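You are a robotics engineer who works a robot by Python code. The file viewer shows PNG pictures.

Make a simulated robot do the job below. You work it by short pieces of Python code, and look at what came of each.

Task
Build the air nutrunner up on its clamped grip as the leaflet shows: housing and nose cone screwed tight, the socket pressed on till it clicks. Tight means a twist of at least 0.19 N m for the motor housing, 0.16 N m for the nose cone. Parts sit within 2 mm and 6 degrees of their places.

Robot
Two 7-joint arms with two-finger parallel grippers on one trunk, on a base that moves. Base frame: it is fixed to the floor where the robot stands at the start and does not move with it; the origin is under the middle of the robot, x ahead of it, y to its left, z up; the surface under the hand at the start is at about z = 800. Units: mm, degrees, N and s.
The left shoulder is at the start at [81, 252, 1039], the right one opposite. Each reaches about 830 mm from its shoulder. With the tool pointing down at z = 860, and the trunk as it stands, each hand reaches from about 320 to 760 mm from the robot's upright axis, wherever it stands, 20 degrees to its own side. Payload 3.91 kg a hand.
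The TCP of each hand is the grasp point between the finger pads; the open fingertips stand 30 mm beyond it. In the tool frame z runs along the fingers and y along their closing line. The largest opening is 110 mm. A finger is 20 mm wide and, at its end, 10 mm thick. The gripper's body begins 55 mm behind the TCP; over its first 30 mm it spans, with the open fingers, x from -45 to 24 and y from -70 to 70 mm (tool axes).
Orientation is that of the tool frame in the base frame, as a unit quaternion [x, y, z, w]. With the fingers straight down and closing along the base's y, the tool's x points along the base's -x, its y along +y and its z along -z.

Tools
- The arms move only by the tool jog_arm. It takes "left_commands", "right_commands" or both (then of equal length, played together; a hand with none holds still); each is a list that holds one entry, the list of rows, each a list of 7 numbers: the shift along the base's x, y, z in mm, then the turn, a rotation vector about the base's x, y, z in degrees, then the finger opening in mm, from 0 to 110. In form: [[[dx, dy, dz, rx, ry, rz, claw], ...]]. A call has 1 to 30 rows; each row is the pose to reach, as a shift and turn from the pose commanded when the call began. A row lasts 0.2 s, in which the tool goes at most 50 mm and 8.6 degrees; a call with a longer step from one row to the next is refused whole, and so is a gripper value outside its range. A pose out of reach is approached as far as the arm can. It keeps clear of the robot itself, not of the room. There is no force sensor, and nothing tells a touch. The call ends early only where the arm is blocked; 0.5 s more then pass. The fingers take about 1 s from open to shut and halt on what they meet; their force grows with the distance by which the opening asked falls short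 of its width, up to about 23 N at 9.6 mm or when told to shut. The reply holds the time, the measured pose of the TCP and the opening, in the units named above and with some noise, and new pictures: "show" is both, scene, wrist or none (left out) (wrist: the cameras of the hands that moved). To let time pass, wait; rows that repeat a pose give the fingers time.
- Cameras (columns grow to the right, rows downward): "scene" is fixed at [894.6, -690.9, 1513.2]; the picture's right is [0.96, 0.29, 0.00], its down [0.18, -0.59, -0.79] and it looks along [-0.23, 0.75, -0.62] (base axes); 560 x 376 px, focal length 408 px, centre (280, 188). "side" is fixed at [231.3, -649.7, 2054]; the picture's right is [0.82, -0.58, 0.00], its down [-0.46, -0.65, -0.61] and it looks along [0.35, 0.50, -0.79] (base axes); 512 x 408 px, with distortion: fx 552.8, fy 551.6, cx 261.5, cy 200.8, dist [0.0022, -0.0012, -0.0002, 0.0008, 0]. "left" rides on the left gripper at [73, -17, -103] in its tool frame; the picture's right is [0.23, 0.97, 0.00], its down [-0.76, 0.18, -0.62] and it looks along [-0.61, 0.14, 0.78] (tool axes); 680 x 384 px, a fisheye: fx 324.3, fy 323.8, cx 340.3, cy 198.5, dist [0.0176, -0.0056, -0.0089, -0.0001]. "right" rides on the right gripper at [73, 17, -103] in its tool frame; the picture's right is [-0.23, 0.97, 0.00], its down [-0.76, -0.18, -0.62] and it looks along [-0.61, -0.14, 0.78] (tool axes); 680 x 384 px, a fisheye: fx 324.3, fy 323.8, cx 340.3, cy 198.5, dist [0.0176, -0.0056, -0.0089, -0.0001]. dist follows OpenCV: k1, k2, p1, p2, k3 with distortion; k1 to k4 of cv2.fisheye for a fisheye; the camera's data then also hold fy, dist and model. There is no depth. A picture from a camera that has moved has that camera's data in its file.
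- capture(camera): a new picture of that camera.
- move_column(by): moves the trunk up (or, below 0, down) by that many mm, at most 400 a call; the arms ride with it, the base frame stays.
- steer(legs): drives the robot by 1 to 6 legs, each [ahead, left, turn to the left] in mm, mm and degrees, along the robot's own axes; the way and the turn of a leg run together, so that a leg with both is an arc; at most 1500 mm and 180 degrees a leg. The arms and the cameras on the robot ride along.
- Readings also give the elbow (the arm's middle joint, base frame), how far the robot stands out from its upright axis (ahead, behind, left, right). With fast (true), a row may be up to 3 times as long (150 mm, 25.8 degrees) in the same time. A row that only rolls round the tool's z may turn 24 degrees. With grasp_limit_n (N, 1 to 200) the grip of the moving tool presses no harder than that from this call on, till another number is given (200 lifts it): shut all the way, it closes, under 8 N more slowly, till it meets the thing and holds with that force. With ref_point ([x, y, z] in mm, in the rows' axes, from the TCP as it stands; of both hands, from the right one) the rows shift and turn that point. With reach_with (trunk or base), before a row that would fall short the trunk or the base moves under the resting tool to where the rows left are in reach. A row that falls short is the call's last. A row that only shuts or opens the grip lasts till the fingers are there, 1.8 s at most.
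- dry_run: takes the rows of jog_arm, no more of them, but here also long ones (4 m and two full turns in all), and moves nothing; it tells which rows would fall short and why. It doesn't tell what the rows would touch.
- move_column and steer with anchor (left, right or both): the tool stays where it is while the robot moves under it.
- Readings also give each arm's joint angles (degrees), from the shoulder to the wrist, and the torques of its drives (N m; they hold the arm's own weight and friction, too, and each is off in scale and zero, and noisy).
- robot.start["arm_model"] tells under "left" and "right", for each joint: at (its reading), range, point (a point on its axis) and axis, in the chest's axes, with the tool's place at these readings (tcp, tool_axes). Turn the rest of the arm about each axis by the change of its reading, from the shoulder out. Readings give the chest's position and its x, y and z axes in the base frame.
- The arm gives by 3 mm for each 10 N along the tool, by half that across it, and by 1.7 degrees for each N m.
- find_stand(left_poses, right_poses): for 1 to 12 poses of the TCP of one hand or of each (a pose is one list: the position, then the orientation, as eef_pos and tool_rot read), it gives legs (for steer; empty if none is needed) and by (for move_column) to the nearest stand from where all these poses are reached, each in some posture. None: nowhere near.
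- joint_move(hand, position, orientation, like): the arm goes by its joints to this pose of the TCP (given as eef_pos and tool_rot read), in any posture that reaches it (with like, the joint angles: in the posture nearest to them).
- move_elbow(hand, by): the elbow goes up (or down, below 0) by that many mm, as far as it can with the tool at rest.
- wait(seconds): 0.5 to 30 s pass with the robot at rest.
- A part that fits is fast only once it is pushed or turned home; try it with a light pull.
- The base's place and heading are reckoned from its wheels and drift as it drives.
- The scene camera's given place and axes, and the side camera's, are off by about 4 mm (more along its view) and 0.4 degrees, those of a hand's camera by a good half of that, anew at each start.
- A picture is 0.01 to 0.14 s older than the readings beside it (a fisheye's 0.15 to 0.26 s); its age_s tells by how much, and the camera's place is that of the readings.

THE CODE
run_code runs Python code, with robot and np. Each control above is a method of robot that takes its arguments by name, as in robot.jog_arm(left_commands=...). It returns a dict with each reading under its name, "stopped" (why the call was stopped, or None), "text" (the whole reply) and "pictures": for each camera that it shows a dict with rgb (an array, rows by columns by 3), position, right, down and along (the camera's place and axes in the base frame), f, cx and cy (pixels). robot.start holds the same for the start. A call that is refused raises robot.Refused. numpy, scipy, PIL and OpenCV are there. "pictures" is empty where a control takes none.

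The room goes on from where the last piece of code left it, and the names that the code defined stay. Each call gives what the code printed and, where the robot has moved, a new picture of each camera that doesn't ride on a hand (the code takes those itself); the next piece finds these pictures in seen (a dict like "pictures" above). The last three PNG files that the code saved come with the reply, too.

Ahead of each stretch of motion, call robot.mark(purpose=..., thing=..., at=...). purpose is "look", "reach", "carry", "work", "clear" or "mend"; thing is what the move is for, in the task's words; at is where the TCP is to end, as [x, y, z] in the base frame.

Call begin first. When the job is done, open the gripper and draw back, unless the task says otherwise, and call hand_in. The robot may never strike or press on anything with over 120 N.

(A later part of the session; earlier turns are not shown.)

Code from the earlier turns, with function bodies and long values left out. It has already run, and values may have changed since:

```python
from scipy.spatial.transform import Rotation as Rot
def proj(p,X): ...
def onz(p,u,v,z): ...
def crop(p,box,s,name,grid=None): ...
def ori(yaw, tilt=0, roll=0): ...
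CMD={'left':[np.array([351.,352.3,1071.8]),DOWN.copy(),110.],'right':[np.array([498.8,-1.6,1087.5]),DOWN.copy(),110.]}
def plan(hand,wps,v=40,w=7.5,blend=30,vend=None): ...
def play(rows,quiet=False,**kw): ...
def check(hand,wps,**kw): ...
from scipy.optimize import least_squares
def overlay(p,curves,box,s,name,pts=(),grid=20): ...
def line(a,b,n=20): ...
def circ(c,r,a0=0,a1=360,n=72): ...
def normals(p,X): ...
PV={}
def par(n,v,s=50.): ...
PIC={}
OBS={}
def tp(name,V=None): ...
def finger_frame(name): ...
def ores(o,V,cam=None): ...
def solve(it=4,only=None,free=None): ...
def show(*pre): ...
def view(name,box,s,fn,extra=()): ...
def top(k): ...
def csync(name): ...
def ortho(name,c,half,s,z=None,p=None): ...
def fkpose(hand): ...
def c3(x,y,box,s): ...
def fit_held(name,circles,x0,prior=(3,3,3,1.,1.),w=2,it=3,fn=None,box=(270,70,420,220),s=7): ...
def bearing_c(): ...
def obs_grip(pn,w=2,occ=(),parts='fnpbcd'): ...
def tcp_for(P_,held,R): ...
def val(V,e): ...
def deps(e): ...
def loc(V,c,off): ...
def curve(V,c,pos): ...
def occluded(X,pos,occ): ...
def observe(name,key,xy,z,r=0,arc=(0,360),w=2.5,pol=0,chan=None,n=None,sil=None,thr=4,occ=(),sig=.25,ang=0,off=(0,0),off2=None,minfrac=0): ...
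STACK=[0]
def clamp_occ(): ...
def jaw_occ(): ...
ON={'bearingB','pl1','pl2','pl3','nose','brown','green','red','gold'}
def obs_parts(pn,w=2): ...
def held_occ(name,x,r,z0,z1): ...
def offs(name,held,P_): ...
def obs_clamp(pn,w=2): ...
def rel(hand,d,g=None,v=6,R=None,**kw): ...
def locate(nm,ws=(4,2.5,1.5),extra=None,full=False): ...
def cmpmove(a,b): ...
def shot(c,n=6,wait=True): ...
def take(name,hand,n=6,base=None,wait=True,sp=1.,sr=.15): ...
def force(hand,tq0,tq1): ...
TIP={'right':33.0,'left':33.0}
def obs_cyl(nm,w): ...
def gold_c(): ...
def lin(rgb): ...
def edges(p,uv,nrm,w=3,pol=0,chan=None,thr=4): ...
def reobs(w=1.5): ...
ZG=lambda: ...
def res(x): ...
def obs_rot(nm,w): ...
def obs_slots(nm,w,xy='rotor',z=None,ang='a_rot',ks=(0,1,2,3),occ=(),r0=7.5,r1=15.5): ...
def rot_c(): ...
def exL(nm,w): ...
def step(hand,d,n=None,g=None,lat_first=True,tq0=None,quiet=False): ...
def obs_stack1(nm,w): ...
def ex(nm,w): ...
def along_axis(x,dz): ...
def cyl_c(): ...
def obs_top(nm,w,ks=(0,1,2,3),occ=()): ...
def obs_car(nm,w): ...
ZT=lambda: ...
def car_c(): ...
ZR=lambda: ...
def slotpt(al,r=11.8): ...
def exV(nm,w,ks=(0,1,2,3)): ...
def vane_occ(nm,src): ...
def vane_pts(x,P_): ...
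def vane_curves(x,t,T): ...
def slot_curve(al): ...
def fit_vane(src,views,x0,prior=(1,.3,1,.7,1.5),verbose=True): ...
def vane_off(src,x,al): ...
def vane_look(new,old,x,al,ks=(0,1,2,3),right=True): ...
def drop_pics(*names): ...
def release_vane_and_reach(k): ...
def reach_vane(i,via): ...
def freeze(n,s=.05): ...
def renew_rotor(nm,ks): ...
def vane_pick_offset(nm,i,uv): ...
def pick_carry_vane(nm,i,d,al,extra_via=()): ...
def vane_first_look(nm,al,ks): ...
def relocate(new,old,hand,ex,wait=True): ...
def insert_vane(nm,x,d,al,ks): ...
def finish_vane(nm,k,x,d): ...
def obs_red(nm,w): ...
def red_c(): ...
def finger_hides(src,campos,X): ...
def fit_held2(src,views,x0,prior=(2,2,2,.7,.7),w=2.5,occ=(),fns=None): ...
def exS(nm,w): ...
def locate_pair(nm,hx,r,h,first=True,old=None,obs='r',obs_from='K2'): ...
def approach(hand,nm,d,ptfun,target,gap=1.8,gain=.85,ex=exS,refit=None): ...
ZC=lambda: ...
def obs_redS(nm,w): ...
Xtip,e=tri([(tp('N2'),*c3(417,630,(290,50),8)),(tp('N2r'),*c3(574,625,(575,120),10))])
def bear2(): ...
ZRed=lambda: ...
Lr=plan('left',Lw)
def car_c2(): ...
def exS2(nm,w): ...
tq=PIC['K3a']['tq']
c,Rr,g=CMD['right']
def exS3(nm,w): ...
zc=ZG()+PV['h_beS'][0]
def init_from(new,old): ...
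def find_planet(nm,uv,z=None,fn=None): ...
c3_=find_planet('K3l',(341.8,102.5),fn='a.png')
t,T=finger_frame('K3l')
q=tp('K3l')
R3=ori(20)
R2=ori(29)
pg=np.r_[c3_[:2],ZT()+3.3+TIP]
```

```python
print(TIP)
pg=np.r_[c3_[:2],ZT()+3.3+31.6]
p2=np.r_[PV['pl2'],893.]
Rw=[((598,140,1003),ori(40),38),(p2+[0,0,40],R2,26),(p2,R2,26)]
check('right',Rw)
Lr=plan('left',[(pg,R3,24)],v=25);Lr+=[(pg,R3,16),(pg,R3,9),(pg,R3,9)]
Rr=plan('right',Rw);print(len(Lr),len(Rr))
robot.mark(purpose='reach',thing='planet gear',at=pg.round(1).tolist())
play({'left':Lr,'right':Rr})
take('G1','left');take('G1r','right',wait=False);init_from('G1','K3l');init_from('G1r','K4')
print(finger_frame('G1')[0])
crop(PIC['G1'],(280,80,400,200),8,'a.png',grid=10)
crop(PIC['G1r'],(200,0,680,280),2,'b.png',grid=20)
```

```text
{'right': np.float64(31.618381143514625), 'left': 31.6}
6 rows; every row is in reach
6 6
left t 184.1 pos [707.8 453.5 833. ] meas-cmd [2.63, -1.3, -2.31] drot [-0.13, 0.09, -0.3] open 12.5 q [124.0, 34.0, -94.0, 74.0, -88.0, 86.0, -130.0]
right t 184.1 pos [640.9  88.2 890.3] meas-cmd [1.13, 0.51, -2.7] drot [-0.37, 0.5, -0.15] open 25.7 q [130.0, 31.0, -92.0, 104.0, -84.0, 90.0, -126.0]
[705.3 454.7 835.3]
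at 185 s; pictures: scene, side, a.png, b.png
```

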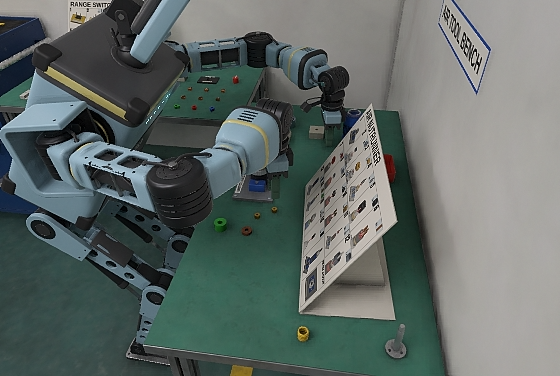

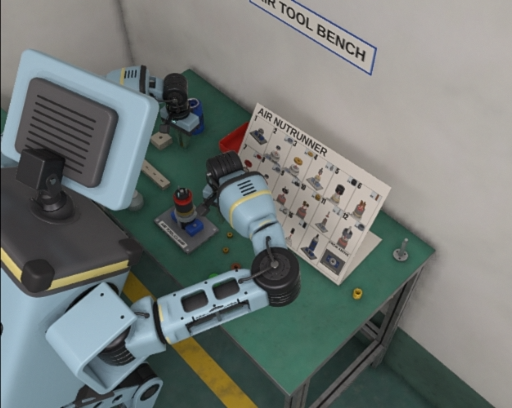

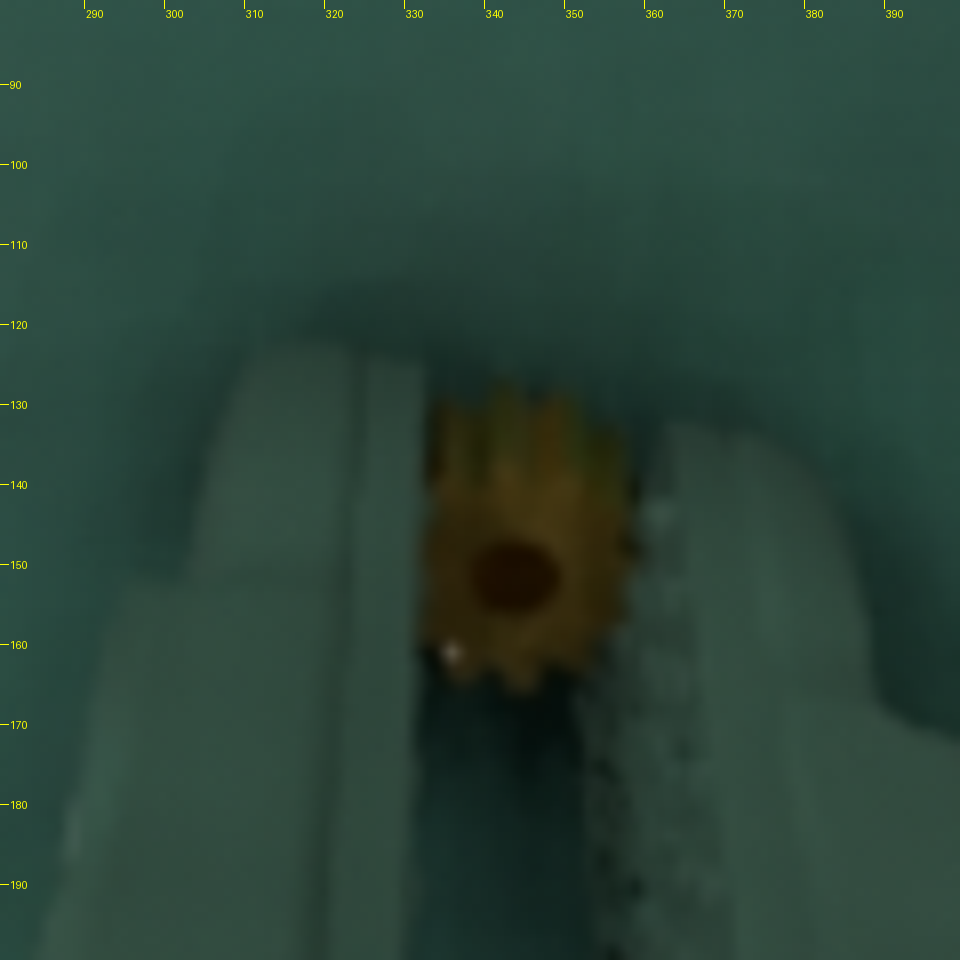

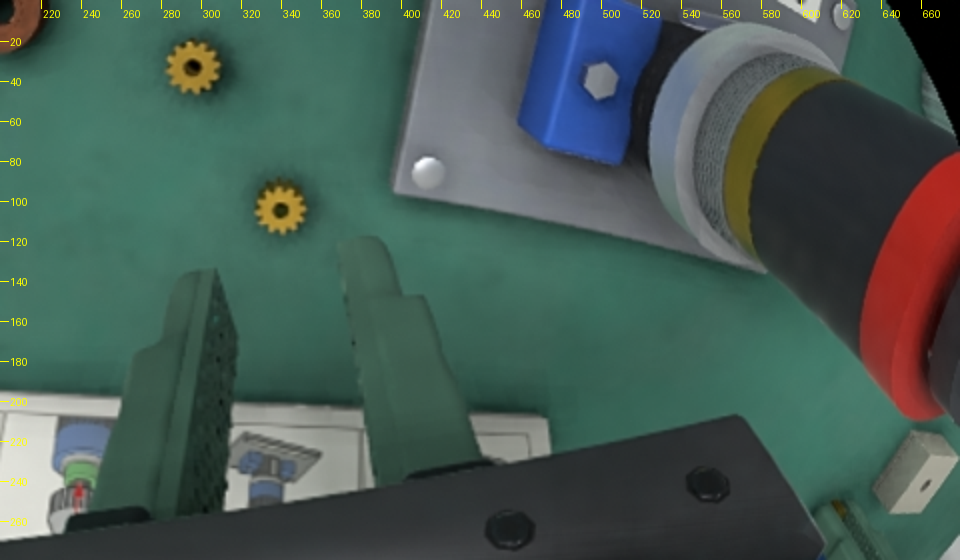

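```python
locate('G1r',ws=(3,2,1.5));show('d_G1r')
c2_=find_planet('G1r',(339.8,104.3),fn='a.png');print(c2_,PV['pl2'])
c1_=find_planet('G1r',(296,33));print(c1_,PV['pl1'])
csync('G1r');ON.discard('pl2')
pg=np.r_[c2_[:2],ZT()+3.3+31.6]+3.5*R2[:,0]
robot.mark(purpose='reach',thing='planet gear',at=pg.round(1).tolist())
Rr=plan('right',[(pg,R2,24)],v=25)+[(pg,R2,16),(pg,R2,9),(pg,R2,9)]
play({'right':Rr})
ZCar=ZG()+PV['h_beS'][0]+5.2
def pinxy(a,c=(564.2,183.9)): return np.array([c[0]+12.3*np.cos(np.radians(a)),c[1]+12.3*np.sin(np.radians(a))])
R89=ori(89)
hov=np.r_[pinxy(89),ZCar+15.6+14+34.9]
Lw=[(CMD['left'][0]+[-5,-5,90],None,None),((640,330,1015),ori(55),None),(hov+[8,30,5],R89,None),(hov,R89,None)]
Rw=[(pg+[0,0,50],None,None),((672,8,990),ori(50),None)]
check('left',Lw);check('right',Rw)
Lr=plan('left',Lw);Rr=plan('right',Rw);print(len(Lr),len(Rr),hov)
```

```text
d_G1r [0.05, 1.12, 0.52, 0.03, 0.04, 0.13] +- [0.15, 0.13, 0.15, 0.06, 0.1, 0.02]
[639.7  87.6 810.4] [639.8  87.7]
[604.6  52.8 810.4] [604.6  52.8]
right t 186.5 pos [638.1  87.4 835. ] meas-cmd [1.45, 1.47, -0.31] drot [-0.33, -0.09, -0.15] open 12.7 q [125.0, 31.0, -95.0, 105.0, -90.0, 86.0, -125.0]
14 rows; every row is in reach
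6 rows; every row is in reach
14 6 [ 564.4  196.2 1009.3]
at 187 s; pictures: scene, side, a.png
```

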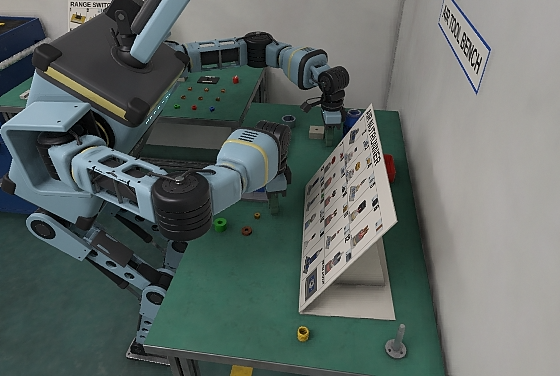

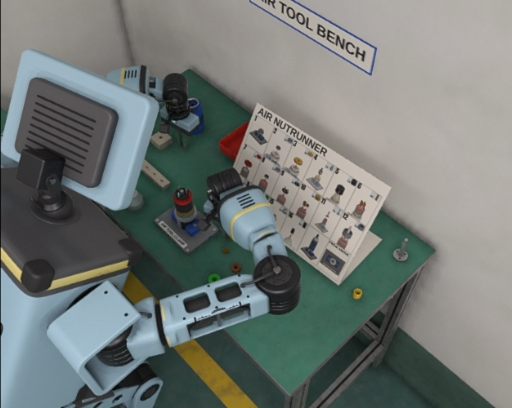

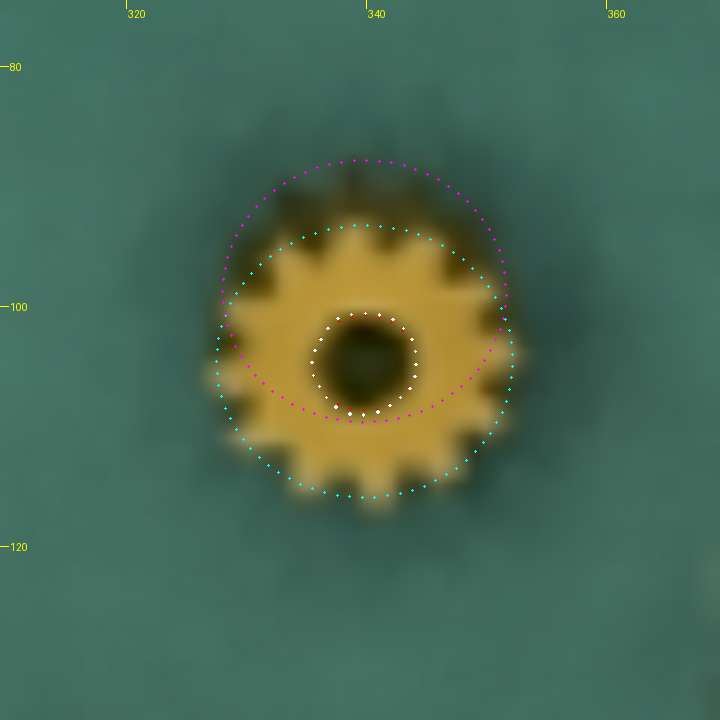

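```python
robot.mark(purpose='carry',thing='planet gear',at=hov.round(1).tolist())
play({'left':Lr,'right':Rr})
take('G2','left');take('G2r','right',wait=False);init_from('G2','G1');init_from('G2r','G1r')
STACK[0]=80
locate('G2',ws=(6,4,2.5,1.5),extra=exS);locate('G2r',ws=(5,3,2,1.5),extra=exS);show('d_G2')
view('G2',(170,0,520,240),3,'a.png')
crop(PIC['G2'],(285,60,400,180),9,'b.png',grid=10)
crop(PIC['G2r'],(570,110,680,220),9,'c.png',grid=10)
```

```text
left t 189.8 pos [ 566.   192.8 1005. ] meas-cmd [1.59, -3.4, -4.28] drot [-0.25, -0.24, -0.13] open 12.5 q [146.0, 14.0, -90.0, 98.0, -68.0, 92.0, -17.0]
right t 189.8 pos [674.3   6.8 989. ] meas-cmd [2.3, -1.2, -1.0] drot [-0.21, -0.1, -0.46] open 12.7 q [138.0, 40.0, -86.0, 99.0, -76.0, 101.0, -159.0]
d_G2 [-0.18, 0.04, -0.17, 0.08, -0.01, 0.17] +- [0.28, 0.33, 0.38, 0.12, 0.09, 0.08]
d_G2r [0.04, 0.84, -0.1, -0.0, -0.02, -0.03] +- [0.3, 0.29, 0.39, 0.07, 0.07, 0.06]
at 190 s; pictures: scene, side, a.png, b.png, c.png
```

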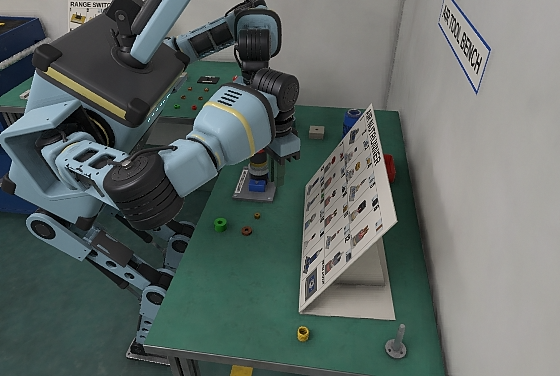

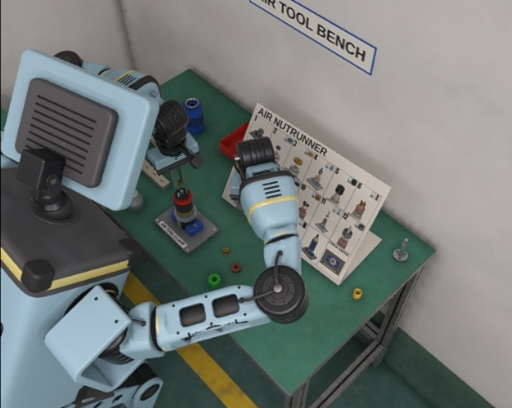

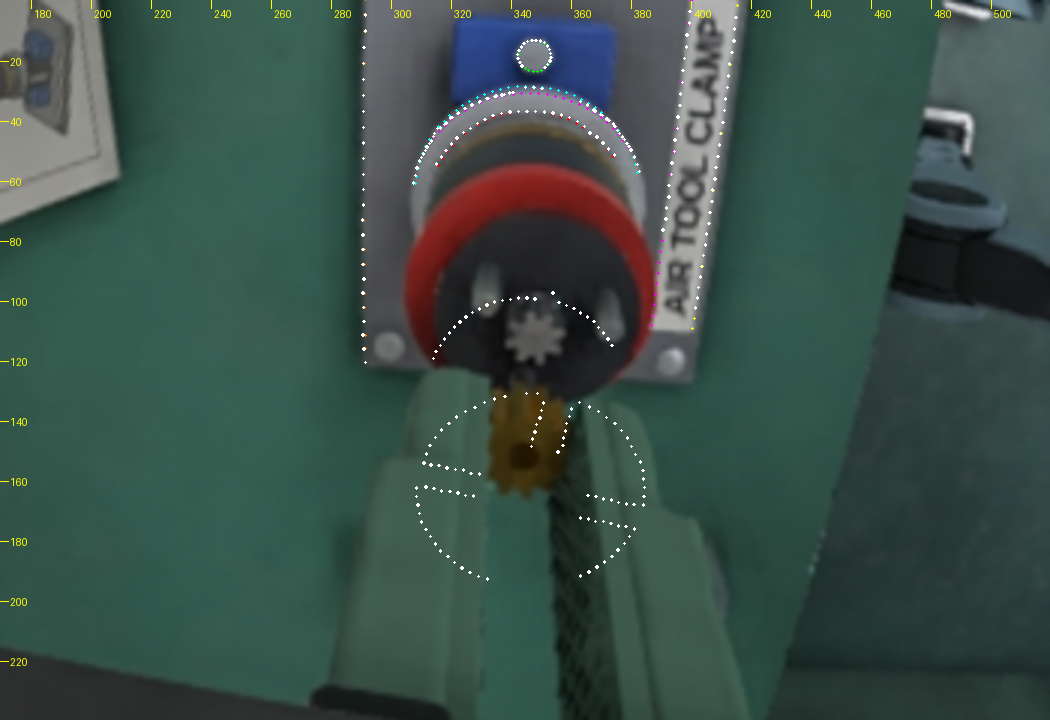

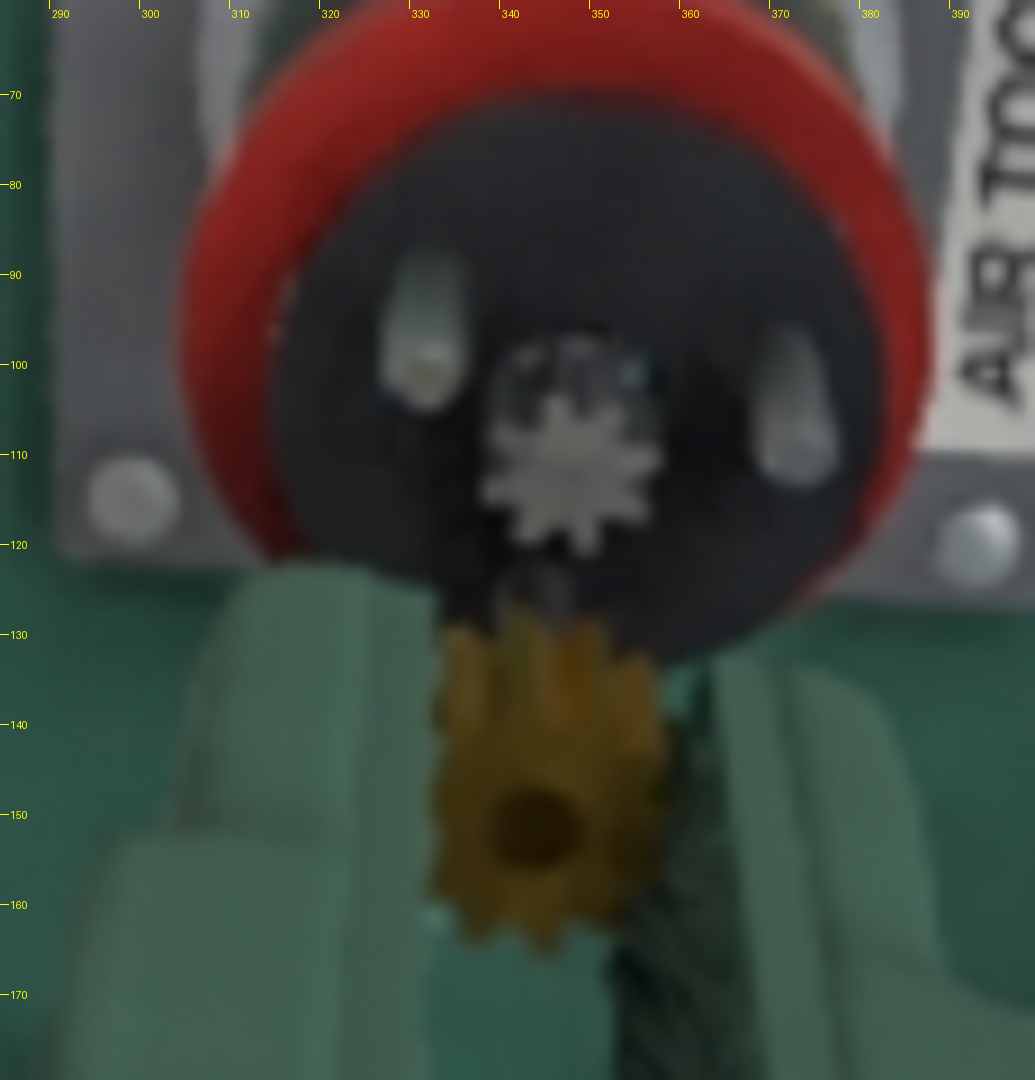

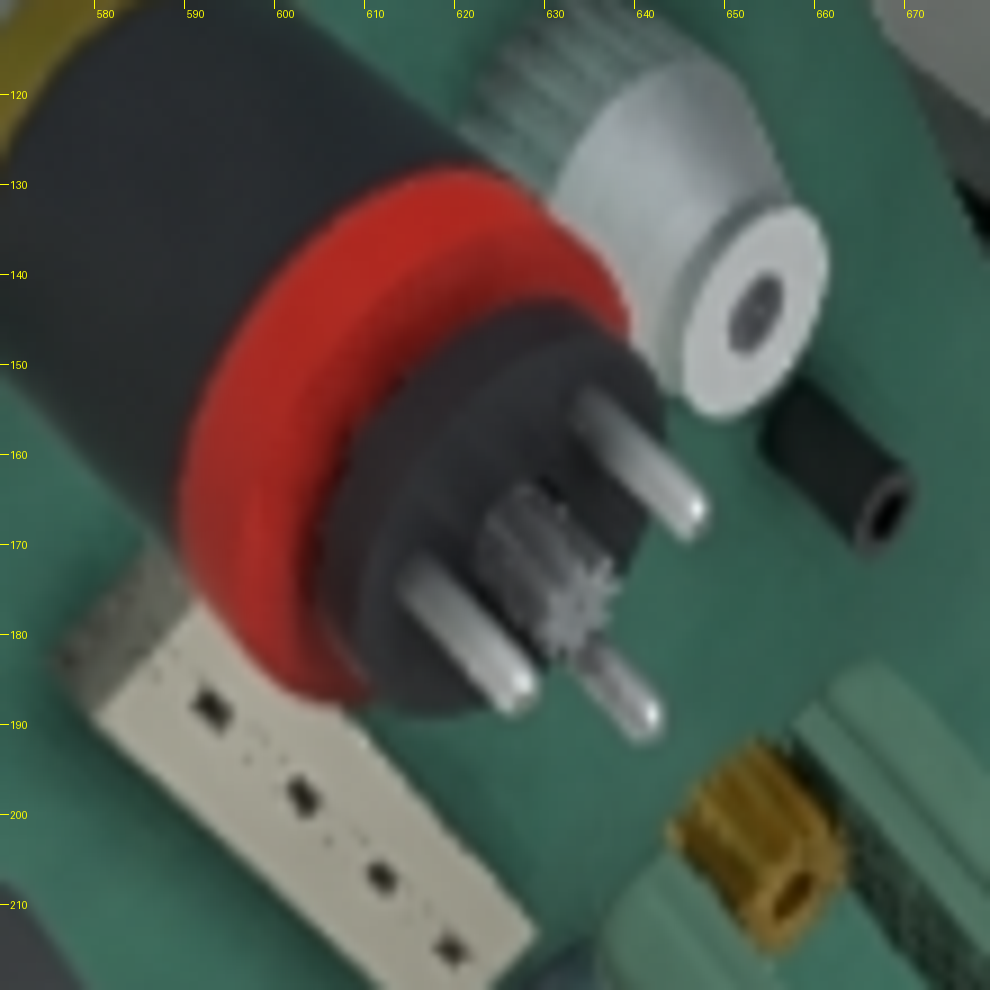

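```python
print([k for k in OBS if k[0] in ('G1','G1r','G2','G2r','K3','K3a','K3b','K3l','K4')][:80])
drop_pics('G1','G2','G2r','K4')
init_from('G2','G1');init_from('G2r','G1r')
locate('K4',ws=(2,1.5),extra=exS)
locate('G2',ws=(6,4,2.5,1.5),extra=exS);locate('G2r',ws=(5,3,2,1.5),extra=exS);show('d_G2','d_K4')
par('carS',[564.0,183.7],1.);par('a_car',[89.],5.);par('h_carS',[64.3],2.);par('r_pin',[2.2],.3);par('R_pin',[12.3],.3);par('h_pinS',[15.6],1.)
par('R_ph',[6.15],.15);par('R_ps',[10.65],.25)
POFF=[('R_pin',0),('-R_ph','R_ps'),('-R_ph','-R_ps')]
def pinP(k,z=None): 
    c=loc(PV,dict(xy='carS',ang='a_car'),POFF[k]);return np.r_[c[:2],ZG()+PV['h_carS'][0]+PV['h_pinS'][0] if z is None else z]
print([pinP(k) for k in range(3)])
def pincurves():
    zc=ZG()+PV['h_carS'][0];C=np.r_[PV['carS'],zc]
    return [circ(C,19.0),circ(C-[0,0,5.2],19.0)]+[circ(pinP(k),1.5,n=14) for k in range(3)]+[circ(pinP(k,zc),2.2,n=14) for k in range(3)]+[circ(Xtip,5,n=30)]
overlay(tp('G2'),pincurves(),(300,60,400,160),10,'a.png');overlay(tp('G2r'),pincurves(),(585,125,675,215),11,'b.png');overlay(tp('K4'),pincurves(),(290,70,390,170),10,'c.png')
```

```text
[('G1', 'ptrot'), ('G1', 'ptrtip'), ('G1', 'ptpl3'), ('G1', 'ptbB'), ('G1', 'lab1'), ('G1', 'plate0'), ('G1', 'bolt1'), ('G1', 'bolt2'), ('G1', 'hex0'), ('G1', 'rott'), ('G2', 'ptrtip'), ('G2', 'rott'), ('G2', 'rotb'), ('G2', 'sl1a'), ('G2', 'sl1b'), ('G2', 'sl2a'), ('G2', 'sl2b'), ('G2', 'sl3a'), ('G2', 'sl3b'), ('G1', 'rotb'), ('G1', 'sl1a'), ('G1', 'sl1b'), ('G1', 'sl2a'), ('G1', 'sl2b'), ('G1', 'sl3a'), ('G1', 'sl3b'), ('G1', 'redo'), ('G1', 'redb'), ('K3', 'lab1'), ('K3', 'lab2'), ('K3', 'lab3'), ('K3', 'plate0'), ('K3', 'plate1'), ('K3', 'plate2'), ('K3', 'bolt1'), ('K3', 'bolt3'), ('K3', 'hex1'), ('K3', 'gb'), ('K3', 'gc2'), ('K3',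 'gc1'), ('K3a', 'lab1'), ('K3a', 'lab2'), ('K3a', 'lab3'), ('K3a', 'plate0'), ('K3a', 'plate1'), ('K3a', 'plate2'), ('K3a', 'bolt1'), ('K3a', 'bolt3'), ('K3a', 'hex1'), ('K3a', 'gb'), ('K3a', 'gc2'), ('K3a', 'gc1'), ('K3b', 'lab1'), ('K3b', 'lab2'), ('K3b', 'lab3'), ('K3b', 'plate0'), ('K3b', 'plate1'), ('K3b', 'plate2'), ('K3b', 'bolt1'), ('K3b', 'bolt3'), ('K3b', 'hex1'), ('K3b', 'gb'), ('K3b', 'gc2'), ('K3b', 'gc1'), ('K4', 'lab1'), ('K4', 'lab2'), ('K4', 'lab3'), ('K4', 'plate0'), ('K4', 'plate1'), ('K4', 'plate2'), ('K4', 'bolt1'), ('K4', 'bolt3'), ('K4', 'hex1'), ('K4', 'gb'), ('K4', 'gc2'), ('K4', 'gc1'), ('G1r', 'lab1'), ('G1r', 'lab2'), ('G1r', 'plate1'), ('G1r', 'plate2')]
d_G2 [-0.05, 0.4, -0.55, -0.06, 0.04, 0.17] +- [0.27, 0.34, 0.36, 0.13, 0.09, 0.08]
d_K4 [-0.2, -0.44, 0.02, -0.0, -0.01, 0.08] +- [0.22, 0.22, 0.21, 0.07, 0.07, 0.06]
d_G2r [0.04, 0.84, -0.1, -0.0, -0.02, -0.03] +- [0.3, 0.29, 0.39, 0.07, 0.07, 0.06]
[array([564.2, 196. , 959.8]), array([553.2, 177.7, 959.8]), array([574.5, 177.4, 959.8])]
at 190 s; pictures: a.png, b.png, c.png
```

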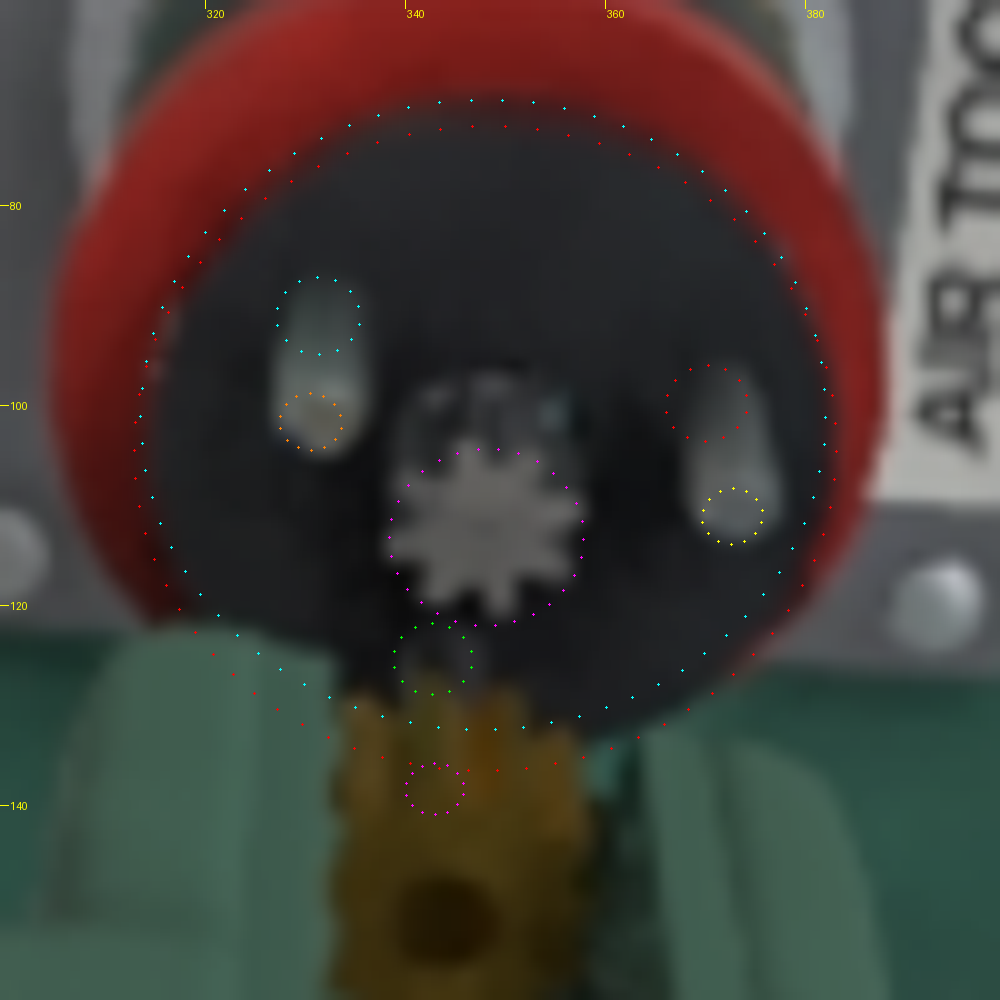

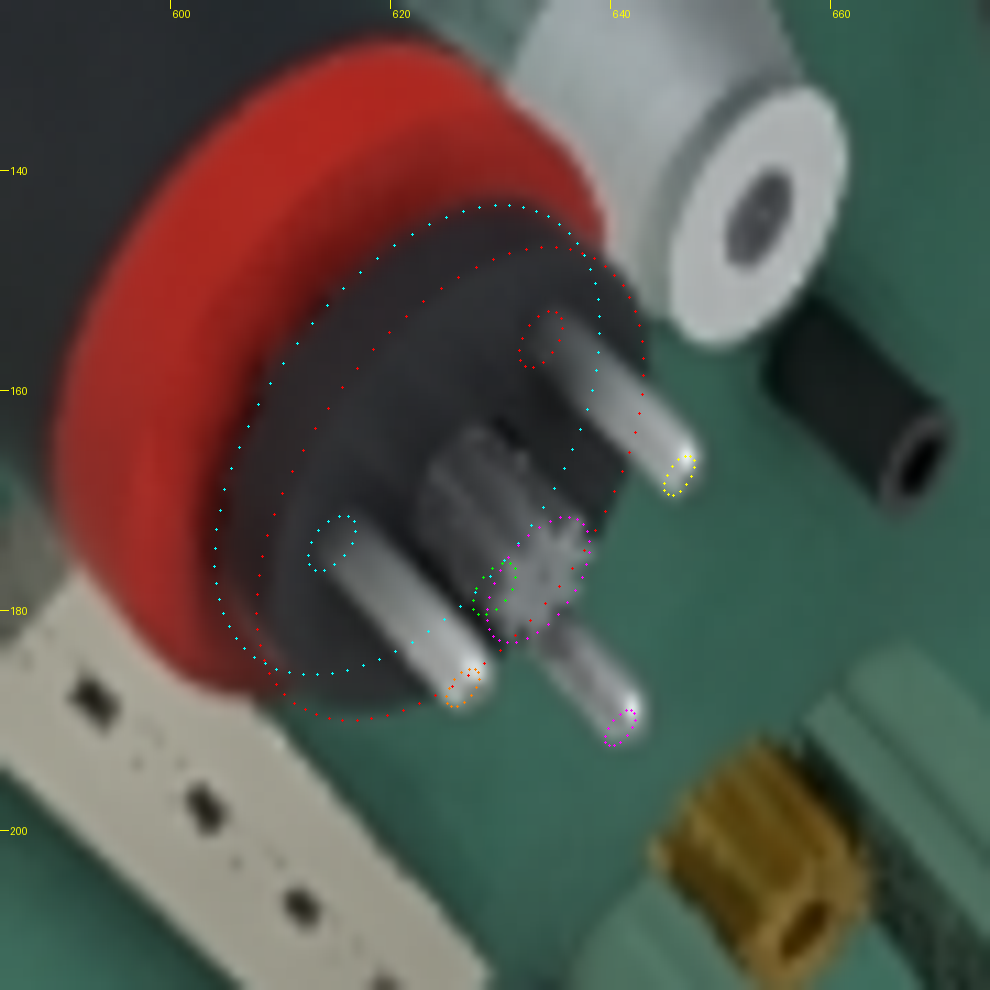

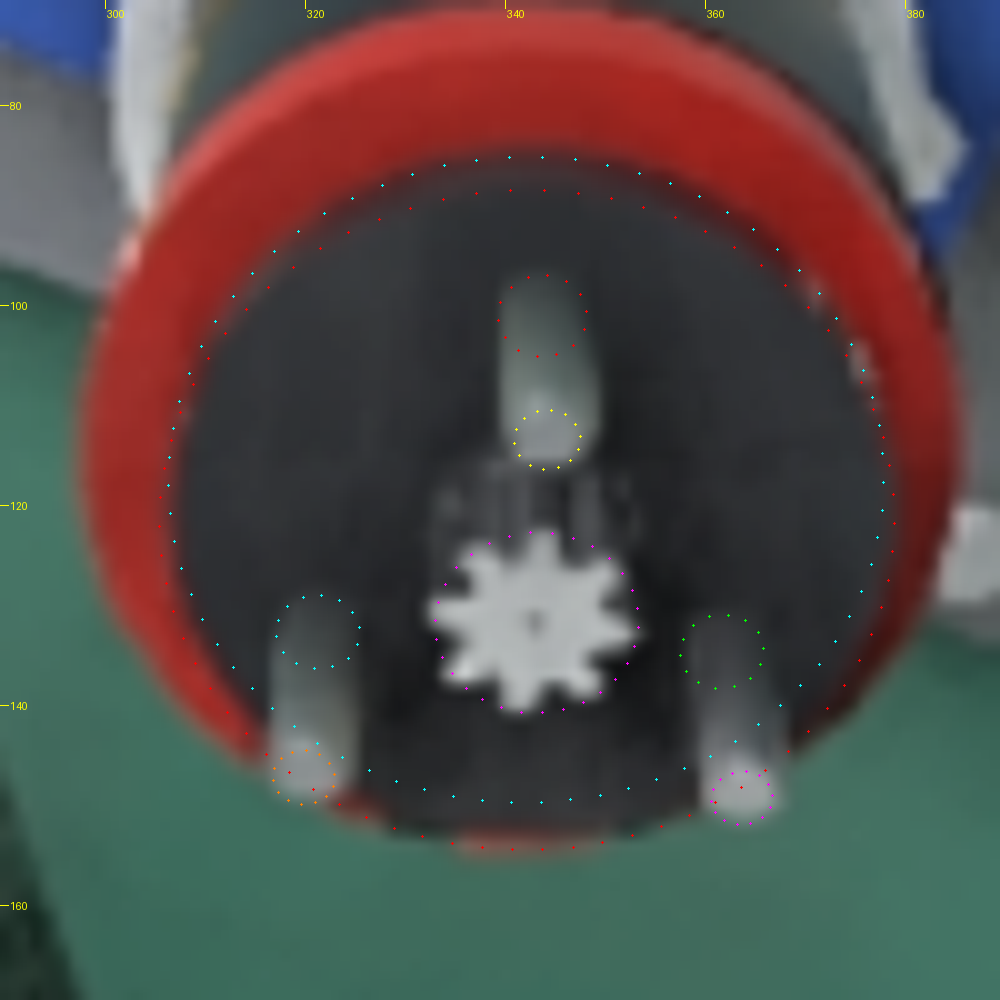

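```python
def obs_pins(nm,w,ks=(0,1,2),occ=(),z0=7,z1=13.5,disc=True):
    z=top('grip')+('h_carS',)
    for k in ks:
        for s in (1,-1): observe(nm,f'pin{k}{s}','carS',z,'r_pin',sil=(s,z0,z1),n=8,w=w,pol=-1,ang='a_car',off=POFF[k],occ=occ,sig=.3,minfrac=.6)
    if disc:
        observe(nm,'carSb','carS',z+(-5.2,),'r_carS',arc=(-80,80),w=w,chan=(1,-.5,0),pol=1,occ=occ,sig=.4)
par('r_carS',[19.],.3)
for w in (2,1.3):
    obs_pins('K4',w);obs_pins('G2',w,ks=(1,2));obs_pins('G2r',w,z0=9,disc=False)
    observe('G2r','carSt','carS',top('grip')+('h_carS',),'r_carS',arc=(110,250),w=w,pol=1,chan=(0,1,0),occ=[(pinP(k)[:2],3.2,944,961) for k in range(3)]+[(Xtip[:2],6,944,955)])
    observe('K4','carSt','carS',top('grip')+('h_carS',),'r_carS',arc=(110,250),w=w,pol=1,occ=[(pinP(k)[:2],3.2,944,961) for k in range(3)])
    solve(3,only=['K4','G2','G2r'],free=['carS','a_car','h_carS','r_pin','R_pin','R_ph','R_ps','r_carS','d_K4','d_G2','d_G2r'])
show('carS','a_car','h_carS','r_pin','R_p','r_carS','d_K4','d_G2')
for k,o in OBS.items():
    if k[0] in('K4','G2','G2r') and k[1][:3] in('pin','car'): r=ores(o,PV);print(k,len(r),np.median(r).round(2),end='; ')
print();print([pinP(k) for k in range(3)])
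def pl_c(): return [(2.56,0,(0,355),dict(pol=1))]
hp=fit_held2('G2',{'G2':pl_c(),'G2r':pl_c()},[.5,0,25.],prior=(2,2,2,.5,.5),fns={'G2':('a.png',(320,115,370,175),16),'G2r':('b.png',(630,175,680,225),18)})
```

```text
d_G2 [-0.31, 0.61, -0.27, -0.12, -0.05, 0.18] +- [0.17, 0.24, 0.34, 0.1, 0.06, 0.08]
d_K4 [-0.03, -0.5, 0.0, 0.01, 0.04, 0.08] +- [0.19, 0.18, 0.2, 0.06, 0.06, 0.06]
d_G2r [-0.01, 0.9, -0.22, 0.01, -0.03, -0.02] +- [0.25, 0.27, 0.36, 0.06, 0.05, 0.06]
carS [563.46, 183.59] +- [0.11, 0.18]
a_car [89.64] +- [0.17]
h_carS [64.57] +- [0.26]
r_pin [2.05] +- [0.02]
R_pin [12.27] +- [0.11]
R_ph [6.25] +- [0.09]
R_ps [10.68] +- [0.04]
r_carS [19.06] +- [0.07]
('K4', 'pin01') 8 -0.14; ('K4', 'pin0-1') 7 -0.18; ('K4', 'pin11') 8 -0.25; ('K4', 'pin1-1') 8 -0.38; ('K4', 'pin21') 8 -0.01; ('K4', 'pin2-1') 8 -0.07; ('K4', 'carSb') 36 0.01; ('G2', 'pin11') 8 0.31; ('G2', 'pin1-1') 8 0.17; ('G2', 'pin21') 8 0.02; ('G2', 'pin2-1') 8 0.02; ('G2', 'carSb') 36 -0.02; ('G2r', 'pin0-1') 8 0.08; ('G2r', 'pin11') 8 0.25; ('G2r', 'pin1-1') 8 0.15; ('G2r', 'carSt') 3 -0.09; ('K4', 'carSt') 19 0.17; 
[array([563.5, 195.9, 960.1]), array([552.7, 177.4, 960.1]), array([574.1, 177.3, 960.1])]
held [0.9, 0.1, 23.72, 0.01, 0.08] [('G2', 12, 0.24), ('G2r', 8, -0.02)]
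at 190 s; pictures: a.png, b.png
```

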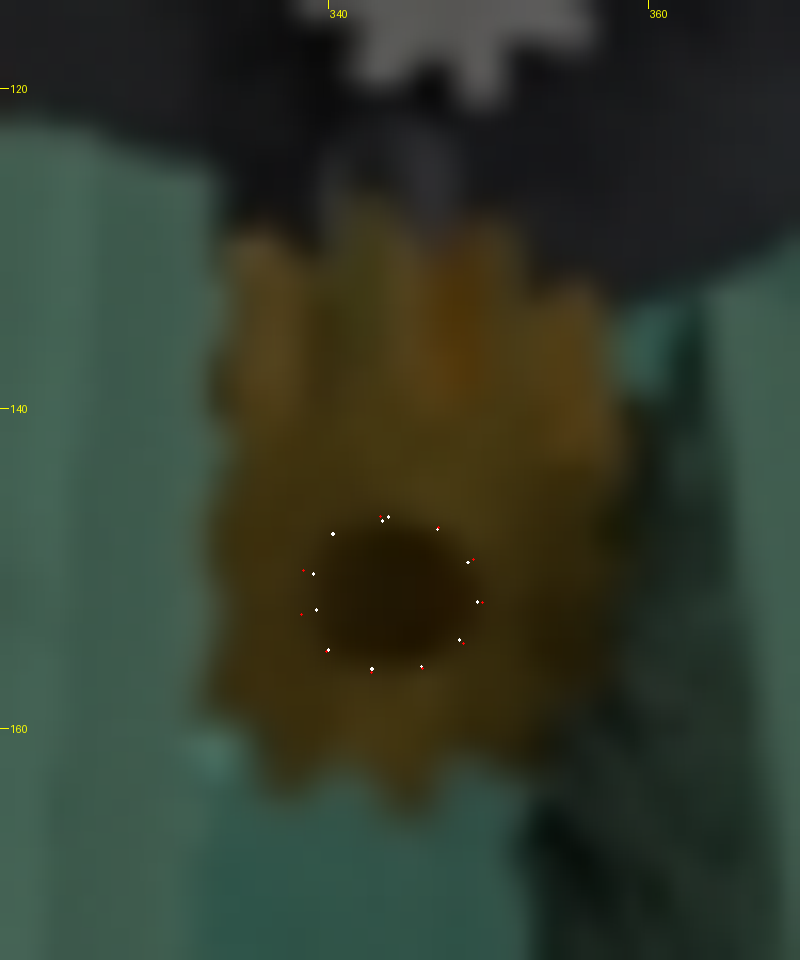

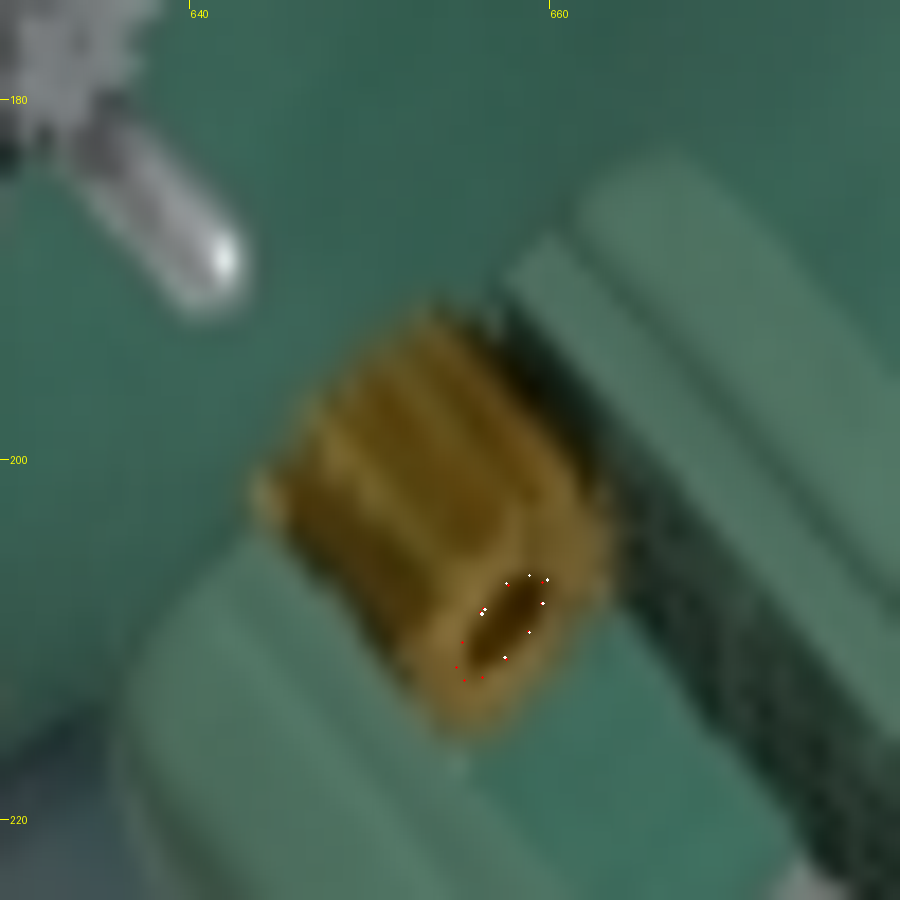

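```python
FREEC=['carS','a_car']
for n in ['h_carS','r_pin','R_pin','R_ph','R_ps','r_carS']: freeze(n,.08)
def look2(new,old,hand,obsname,ex=exS):
    """own picture relocated, and a new picture of the resting other hand with its known pose"""
    relocate(new,old,hand,ex)
    oh='right' if hand=='left' else 'left'
    take(new+'o',oh,wait=False);P0=PIC[obsname]
    for k in ['position','right','down','along','_R']: PIC[new+'o'][k]=P0[k]
    PV['d_'+new+'o'][:]=PV['d_'+obsname]
d=offs('G2',along_axis(hp,10),pinP(0))
m,F=step('left',[.85*d[0],.85*d[1],d[2]+2.2],tq0=PIC['G2']['tq'])
look2('n10a','G2','left','G2r')
obs_pins('n10a',1.5,ks=(1,2));solve(2,only=['n10a'],free=['d_n10a'])
d=offs('n10a',along_axis(hp,10),pinP(0))
hp2=fit_held2('n10a',{'n10a':pl_c(),'n10ao':pl_c()},hp,prior=(2,2,2,.5,.5))
d=offs('n10a',along_axis(hp2,10),pinP(0))
def plcurves(nm,x):
    t,T=finger_frame(nm);c=t+T@x[:3];b=t+T@along_axis(x,10)
    return [circ(c,2.5,n=16),circ(c,7.4,n=36),circ(b,7.4,n=36),circ(b,2.5,n=16)]
overlay(tp('n10ao'),plcurves('n10a',hp2)+[circ(pinP(0),2,n=14),line(pinP(0,945),pinP(0),12)],(610,155,675,220),15,'a.png')
overlay(tp('n10a'),plcurves('n10a',hp2)+pincurves()[2:],(305,80,395,180),10,'b.png')
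```

```text
target-held [-1.55, 5.41, -13.63] tool [-5.45, 1.77, 13.59] tilt [0.41, -0.32] tcp [ 565.   191.5 1007.5]
asked [-1.32, 4.6, -11.43] moved [-0.49, 5.88, -10.99] force [1.1 1.3 0.1]
vision [ -0.5    6.1  -11.01] fk [ -0.51   5.76 -10.99] read [-0.3  5.4 -9.7] cam [ -0.5   6.1 -11. ] cmd [ -1.32   4.6  -11.43]
target-held [-0.99, -0.67, -2.91] tool [0.67, 0.99, 2.9] tilt [0.39, -0.31] tcp [564.4 197.6 996.7]
held [1.07, 0.12, 23.54, 0.01, 0.07] [('n10a', 12, 0.16), ('n10ao', 6, -0.14)]
target-held [-0.97, -0.5, -3.09] tool [0.5, 0.98, 3.09] tilt [0.39, -0.31] tcp [564.4 197.6 996.7]
at 192 s; pictures: scene, side, a.png, b.png
```

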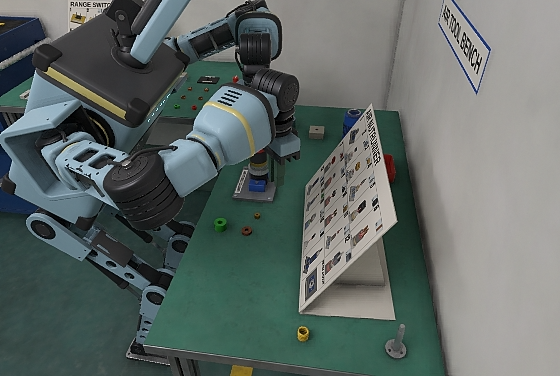

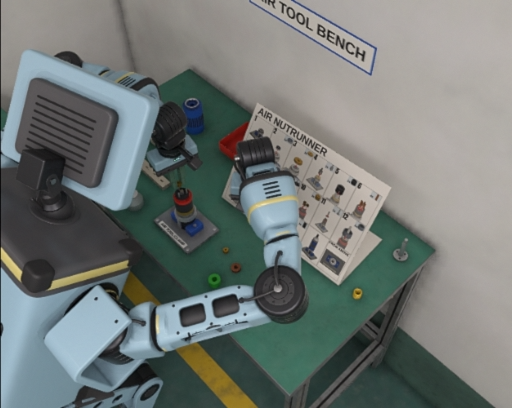

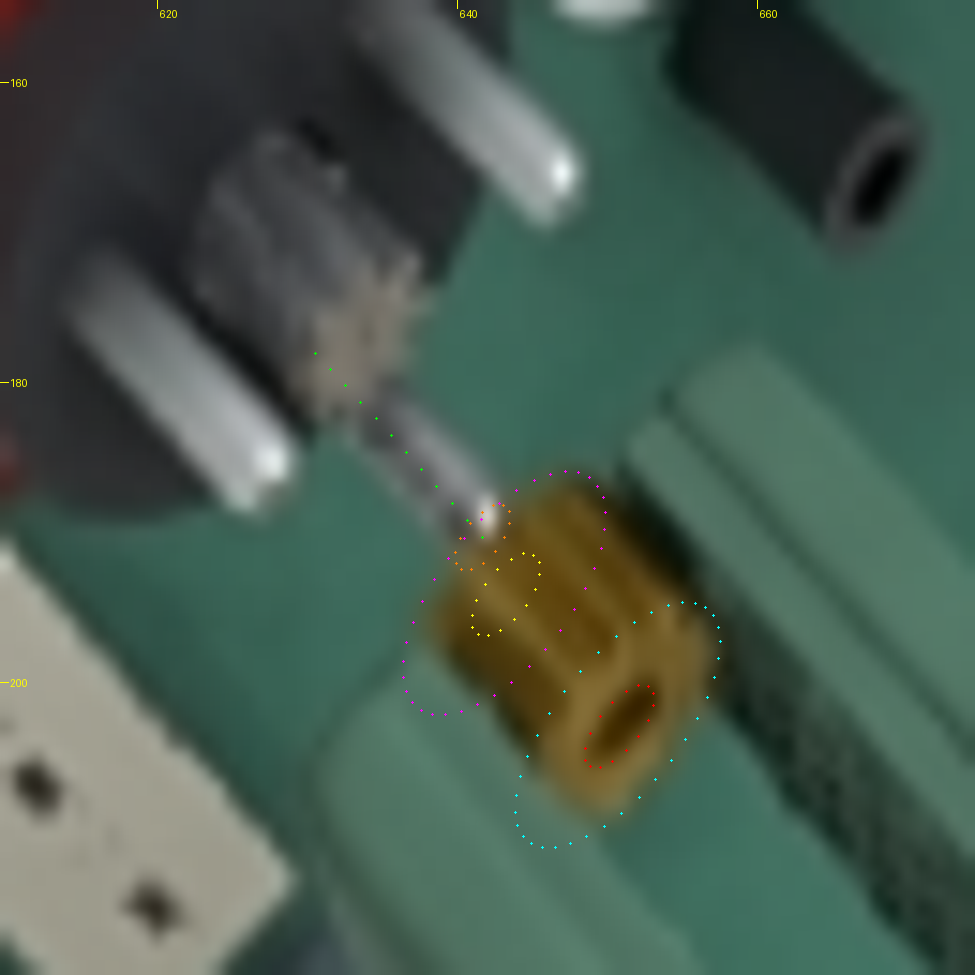

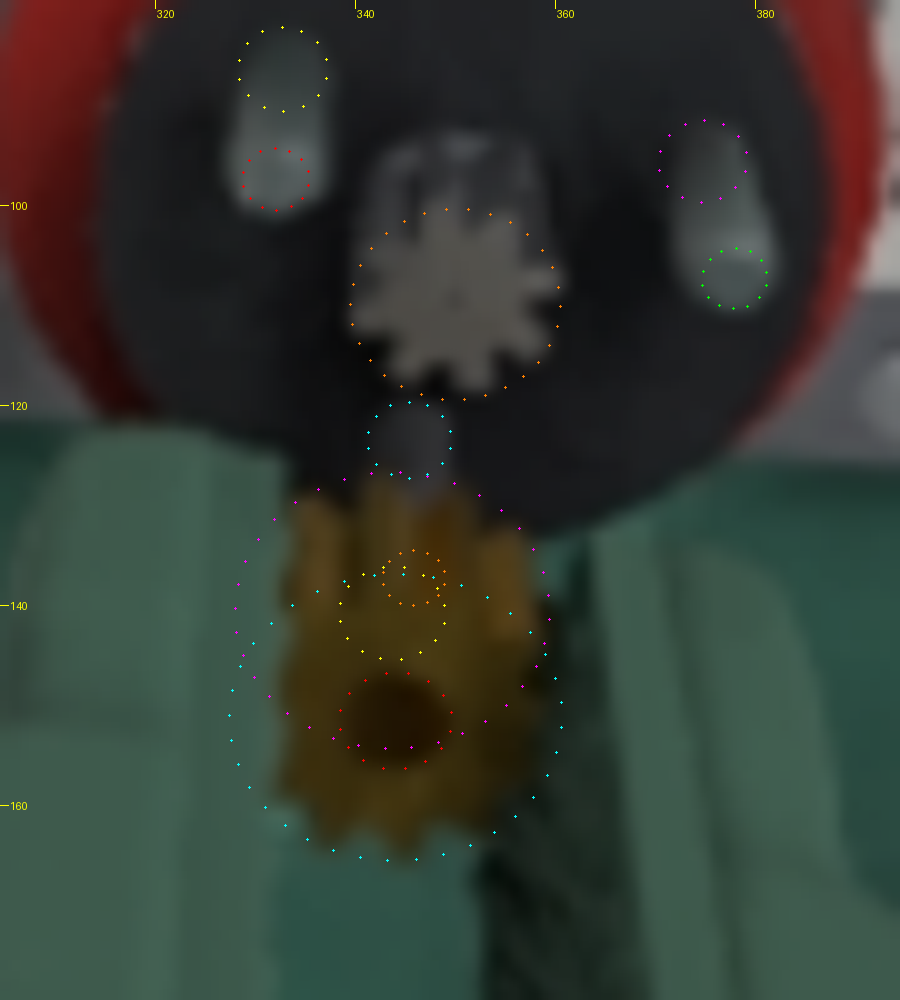

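```python
hp=(hp+hp2)/2
def fine(hand,new,old,obsname,held,target,d,gap,gain=.8,ks=(1,2),tq=None):
    m,F=step(hand,[gain*d[0],gain*d[1],d[2]+gap],tq0=PIC[old]['tq'] if tq is None else tq)
    if obsname: look2(new,old,hand,obsname)
    else: relocate(new,old,hand,exS)
    if ks: obs_pins(new,1.5,ks=ks);solve(2,only=[new],free=['d_'+new])
    return offs(new,held,target)
d=fine('left','n10b','n10a','G2r',along_axis(hp,10),pinP(0),np.array([-.98,-.58,-3.0]),1.2)
overlay(tp('n10bo'),plcurves('n10b',hp)+[circ(pinP(0),2,n=14),line(pinP(0,945),pinP(0),12)],(610,155,675,220),15,'a.png')
```

```text
asked [-0.78, -0.46, -1.8] moved [-1.45, -0.44, -1.21] force [ 1.1 -1.7  0.8]
vision [-1.15  0.05 -1.39] fk [-1.13 -0.45 -1.21] read [-1.9 -0.5 -1.5] cam [-2.8  0.7 -0.8] cmd [-0.78 -0.46 -1.8 ]
target-held [0.16, -0.36, -1.73] tool [0.34, -0.16, 1.73] tilt [0.42, -0.35] tcp [563.3 197.4 995.5]
at 193 s; pictures: scene, side, a.png
```

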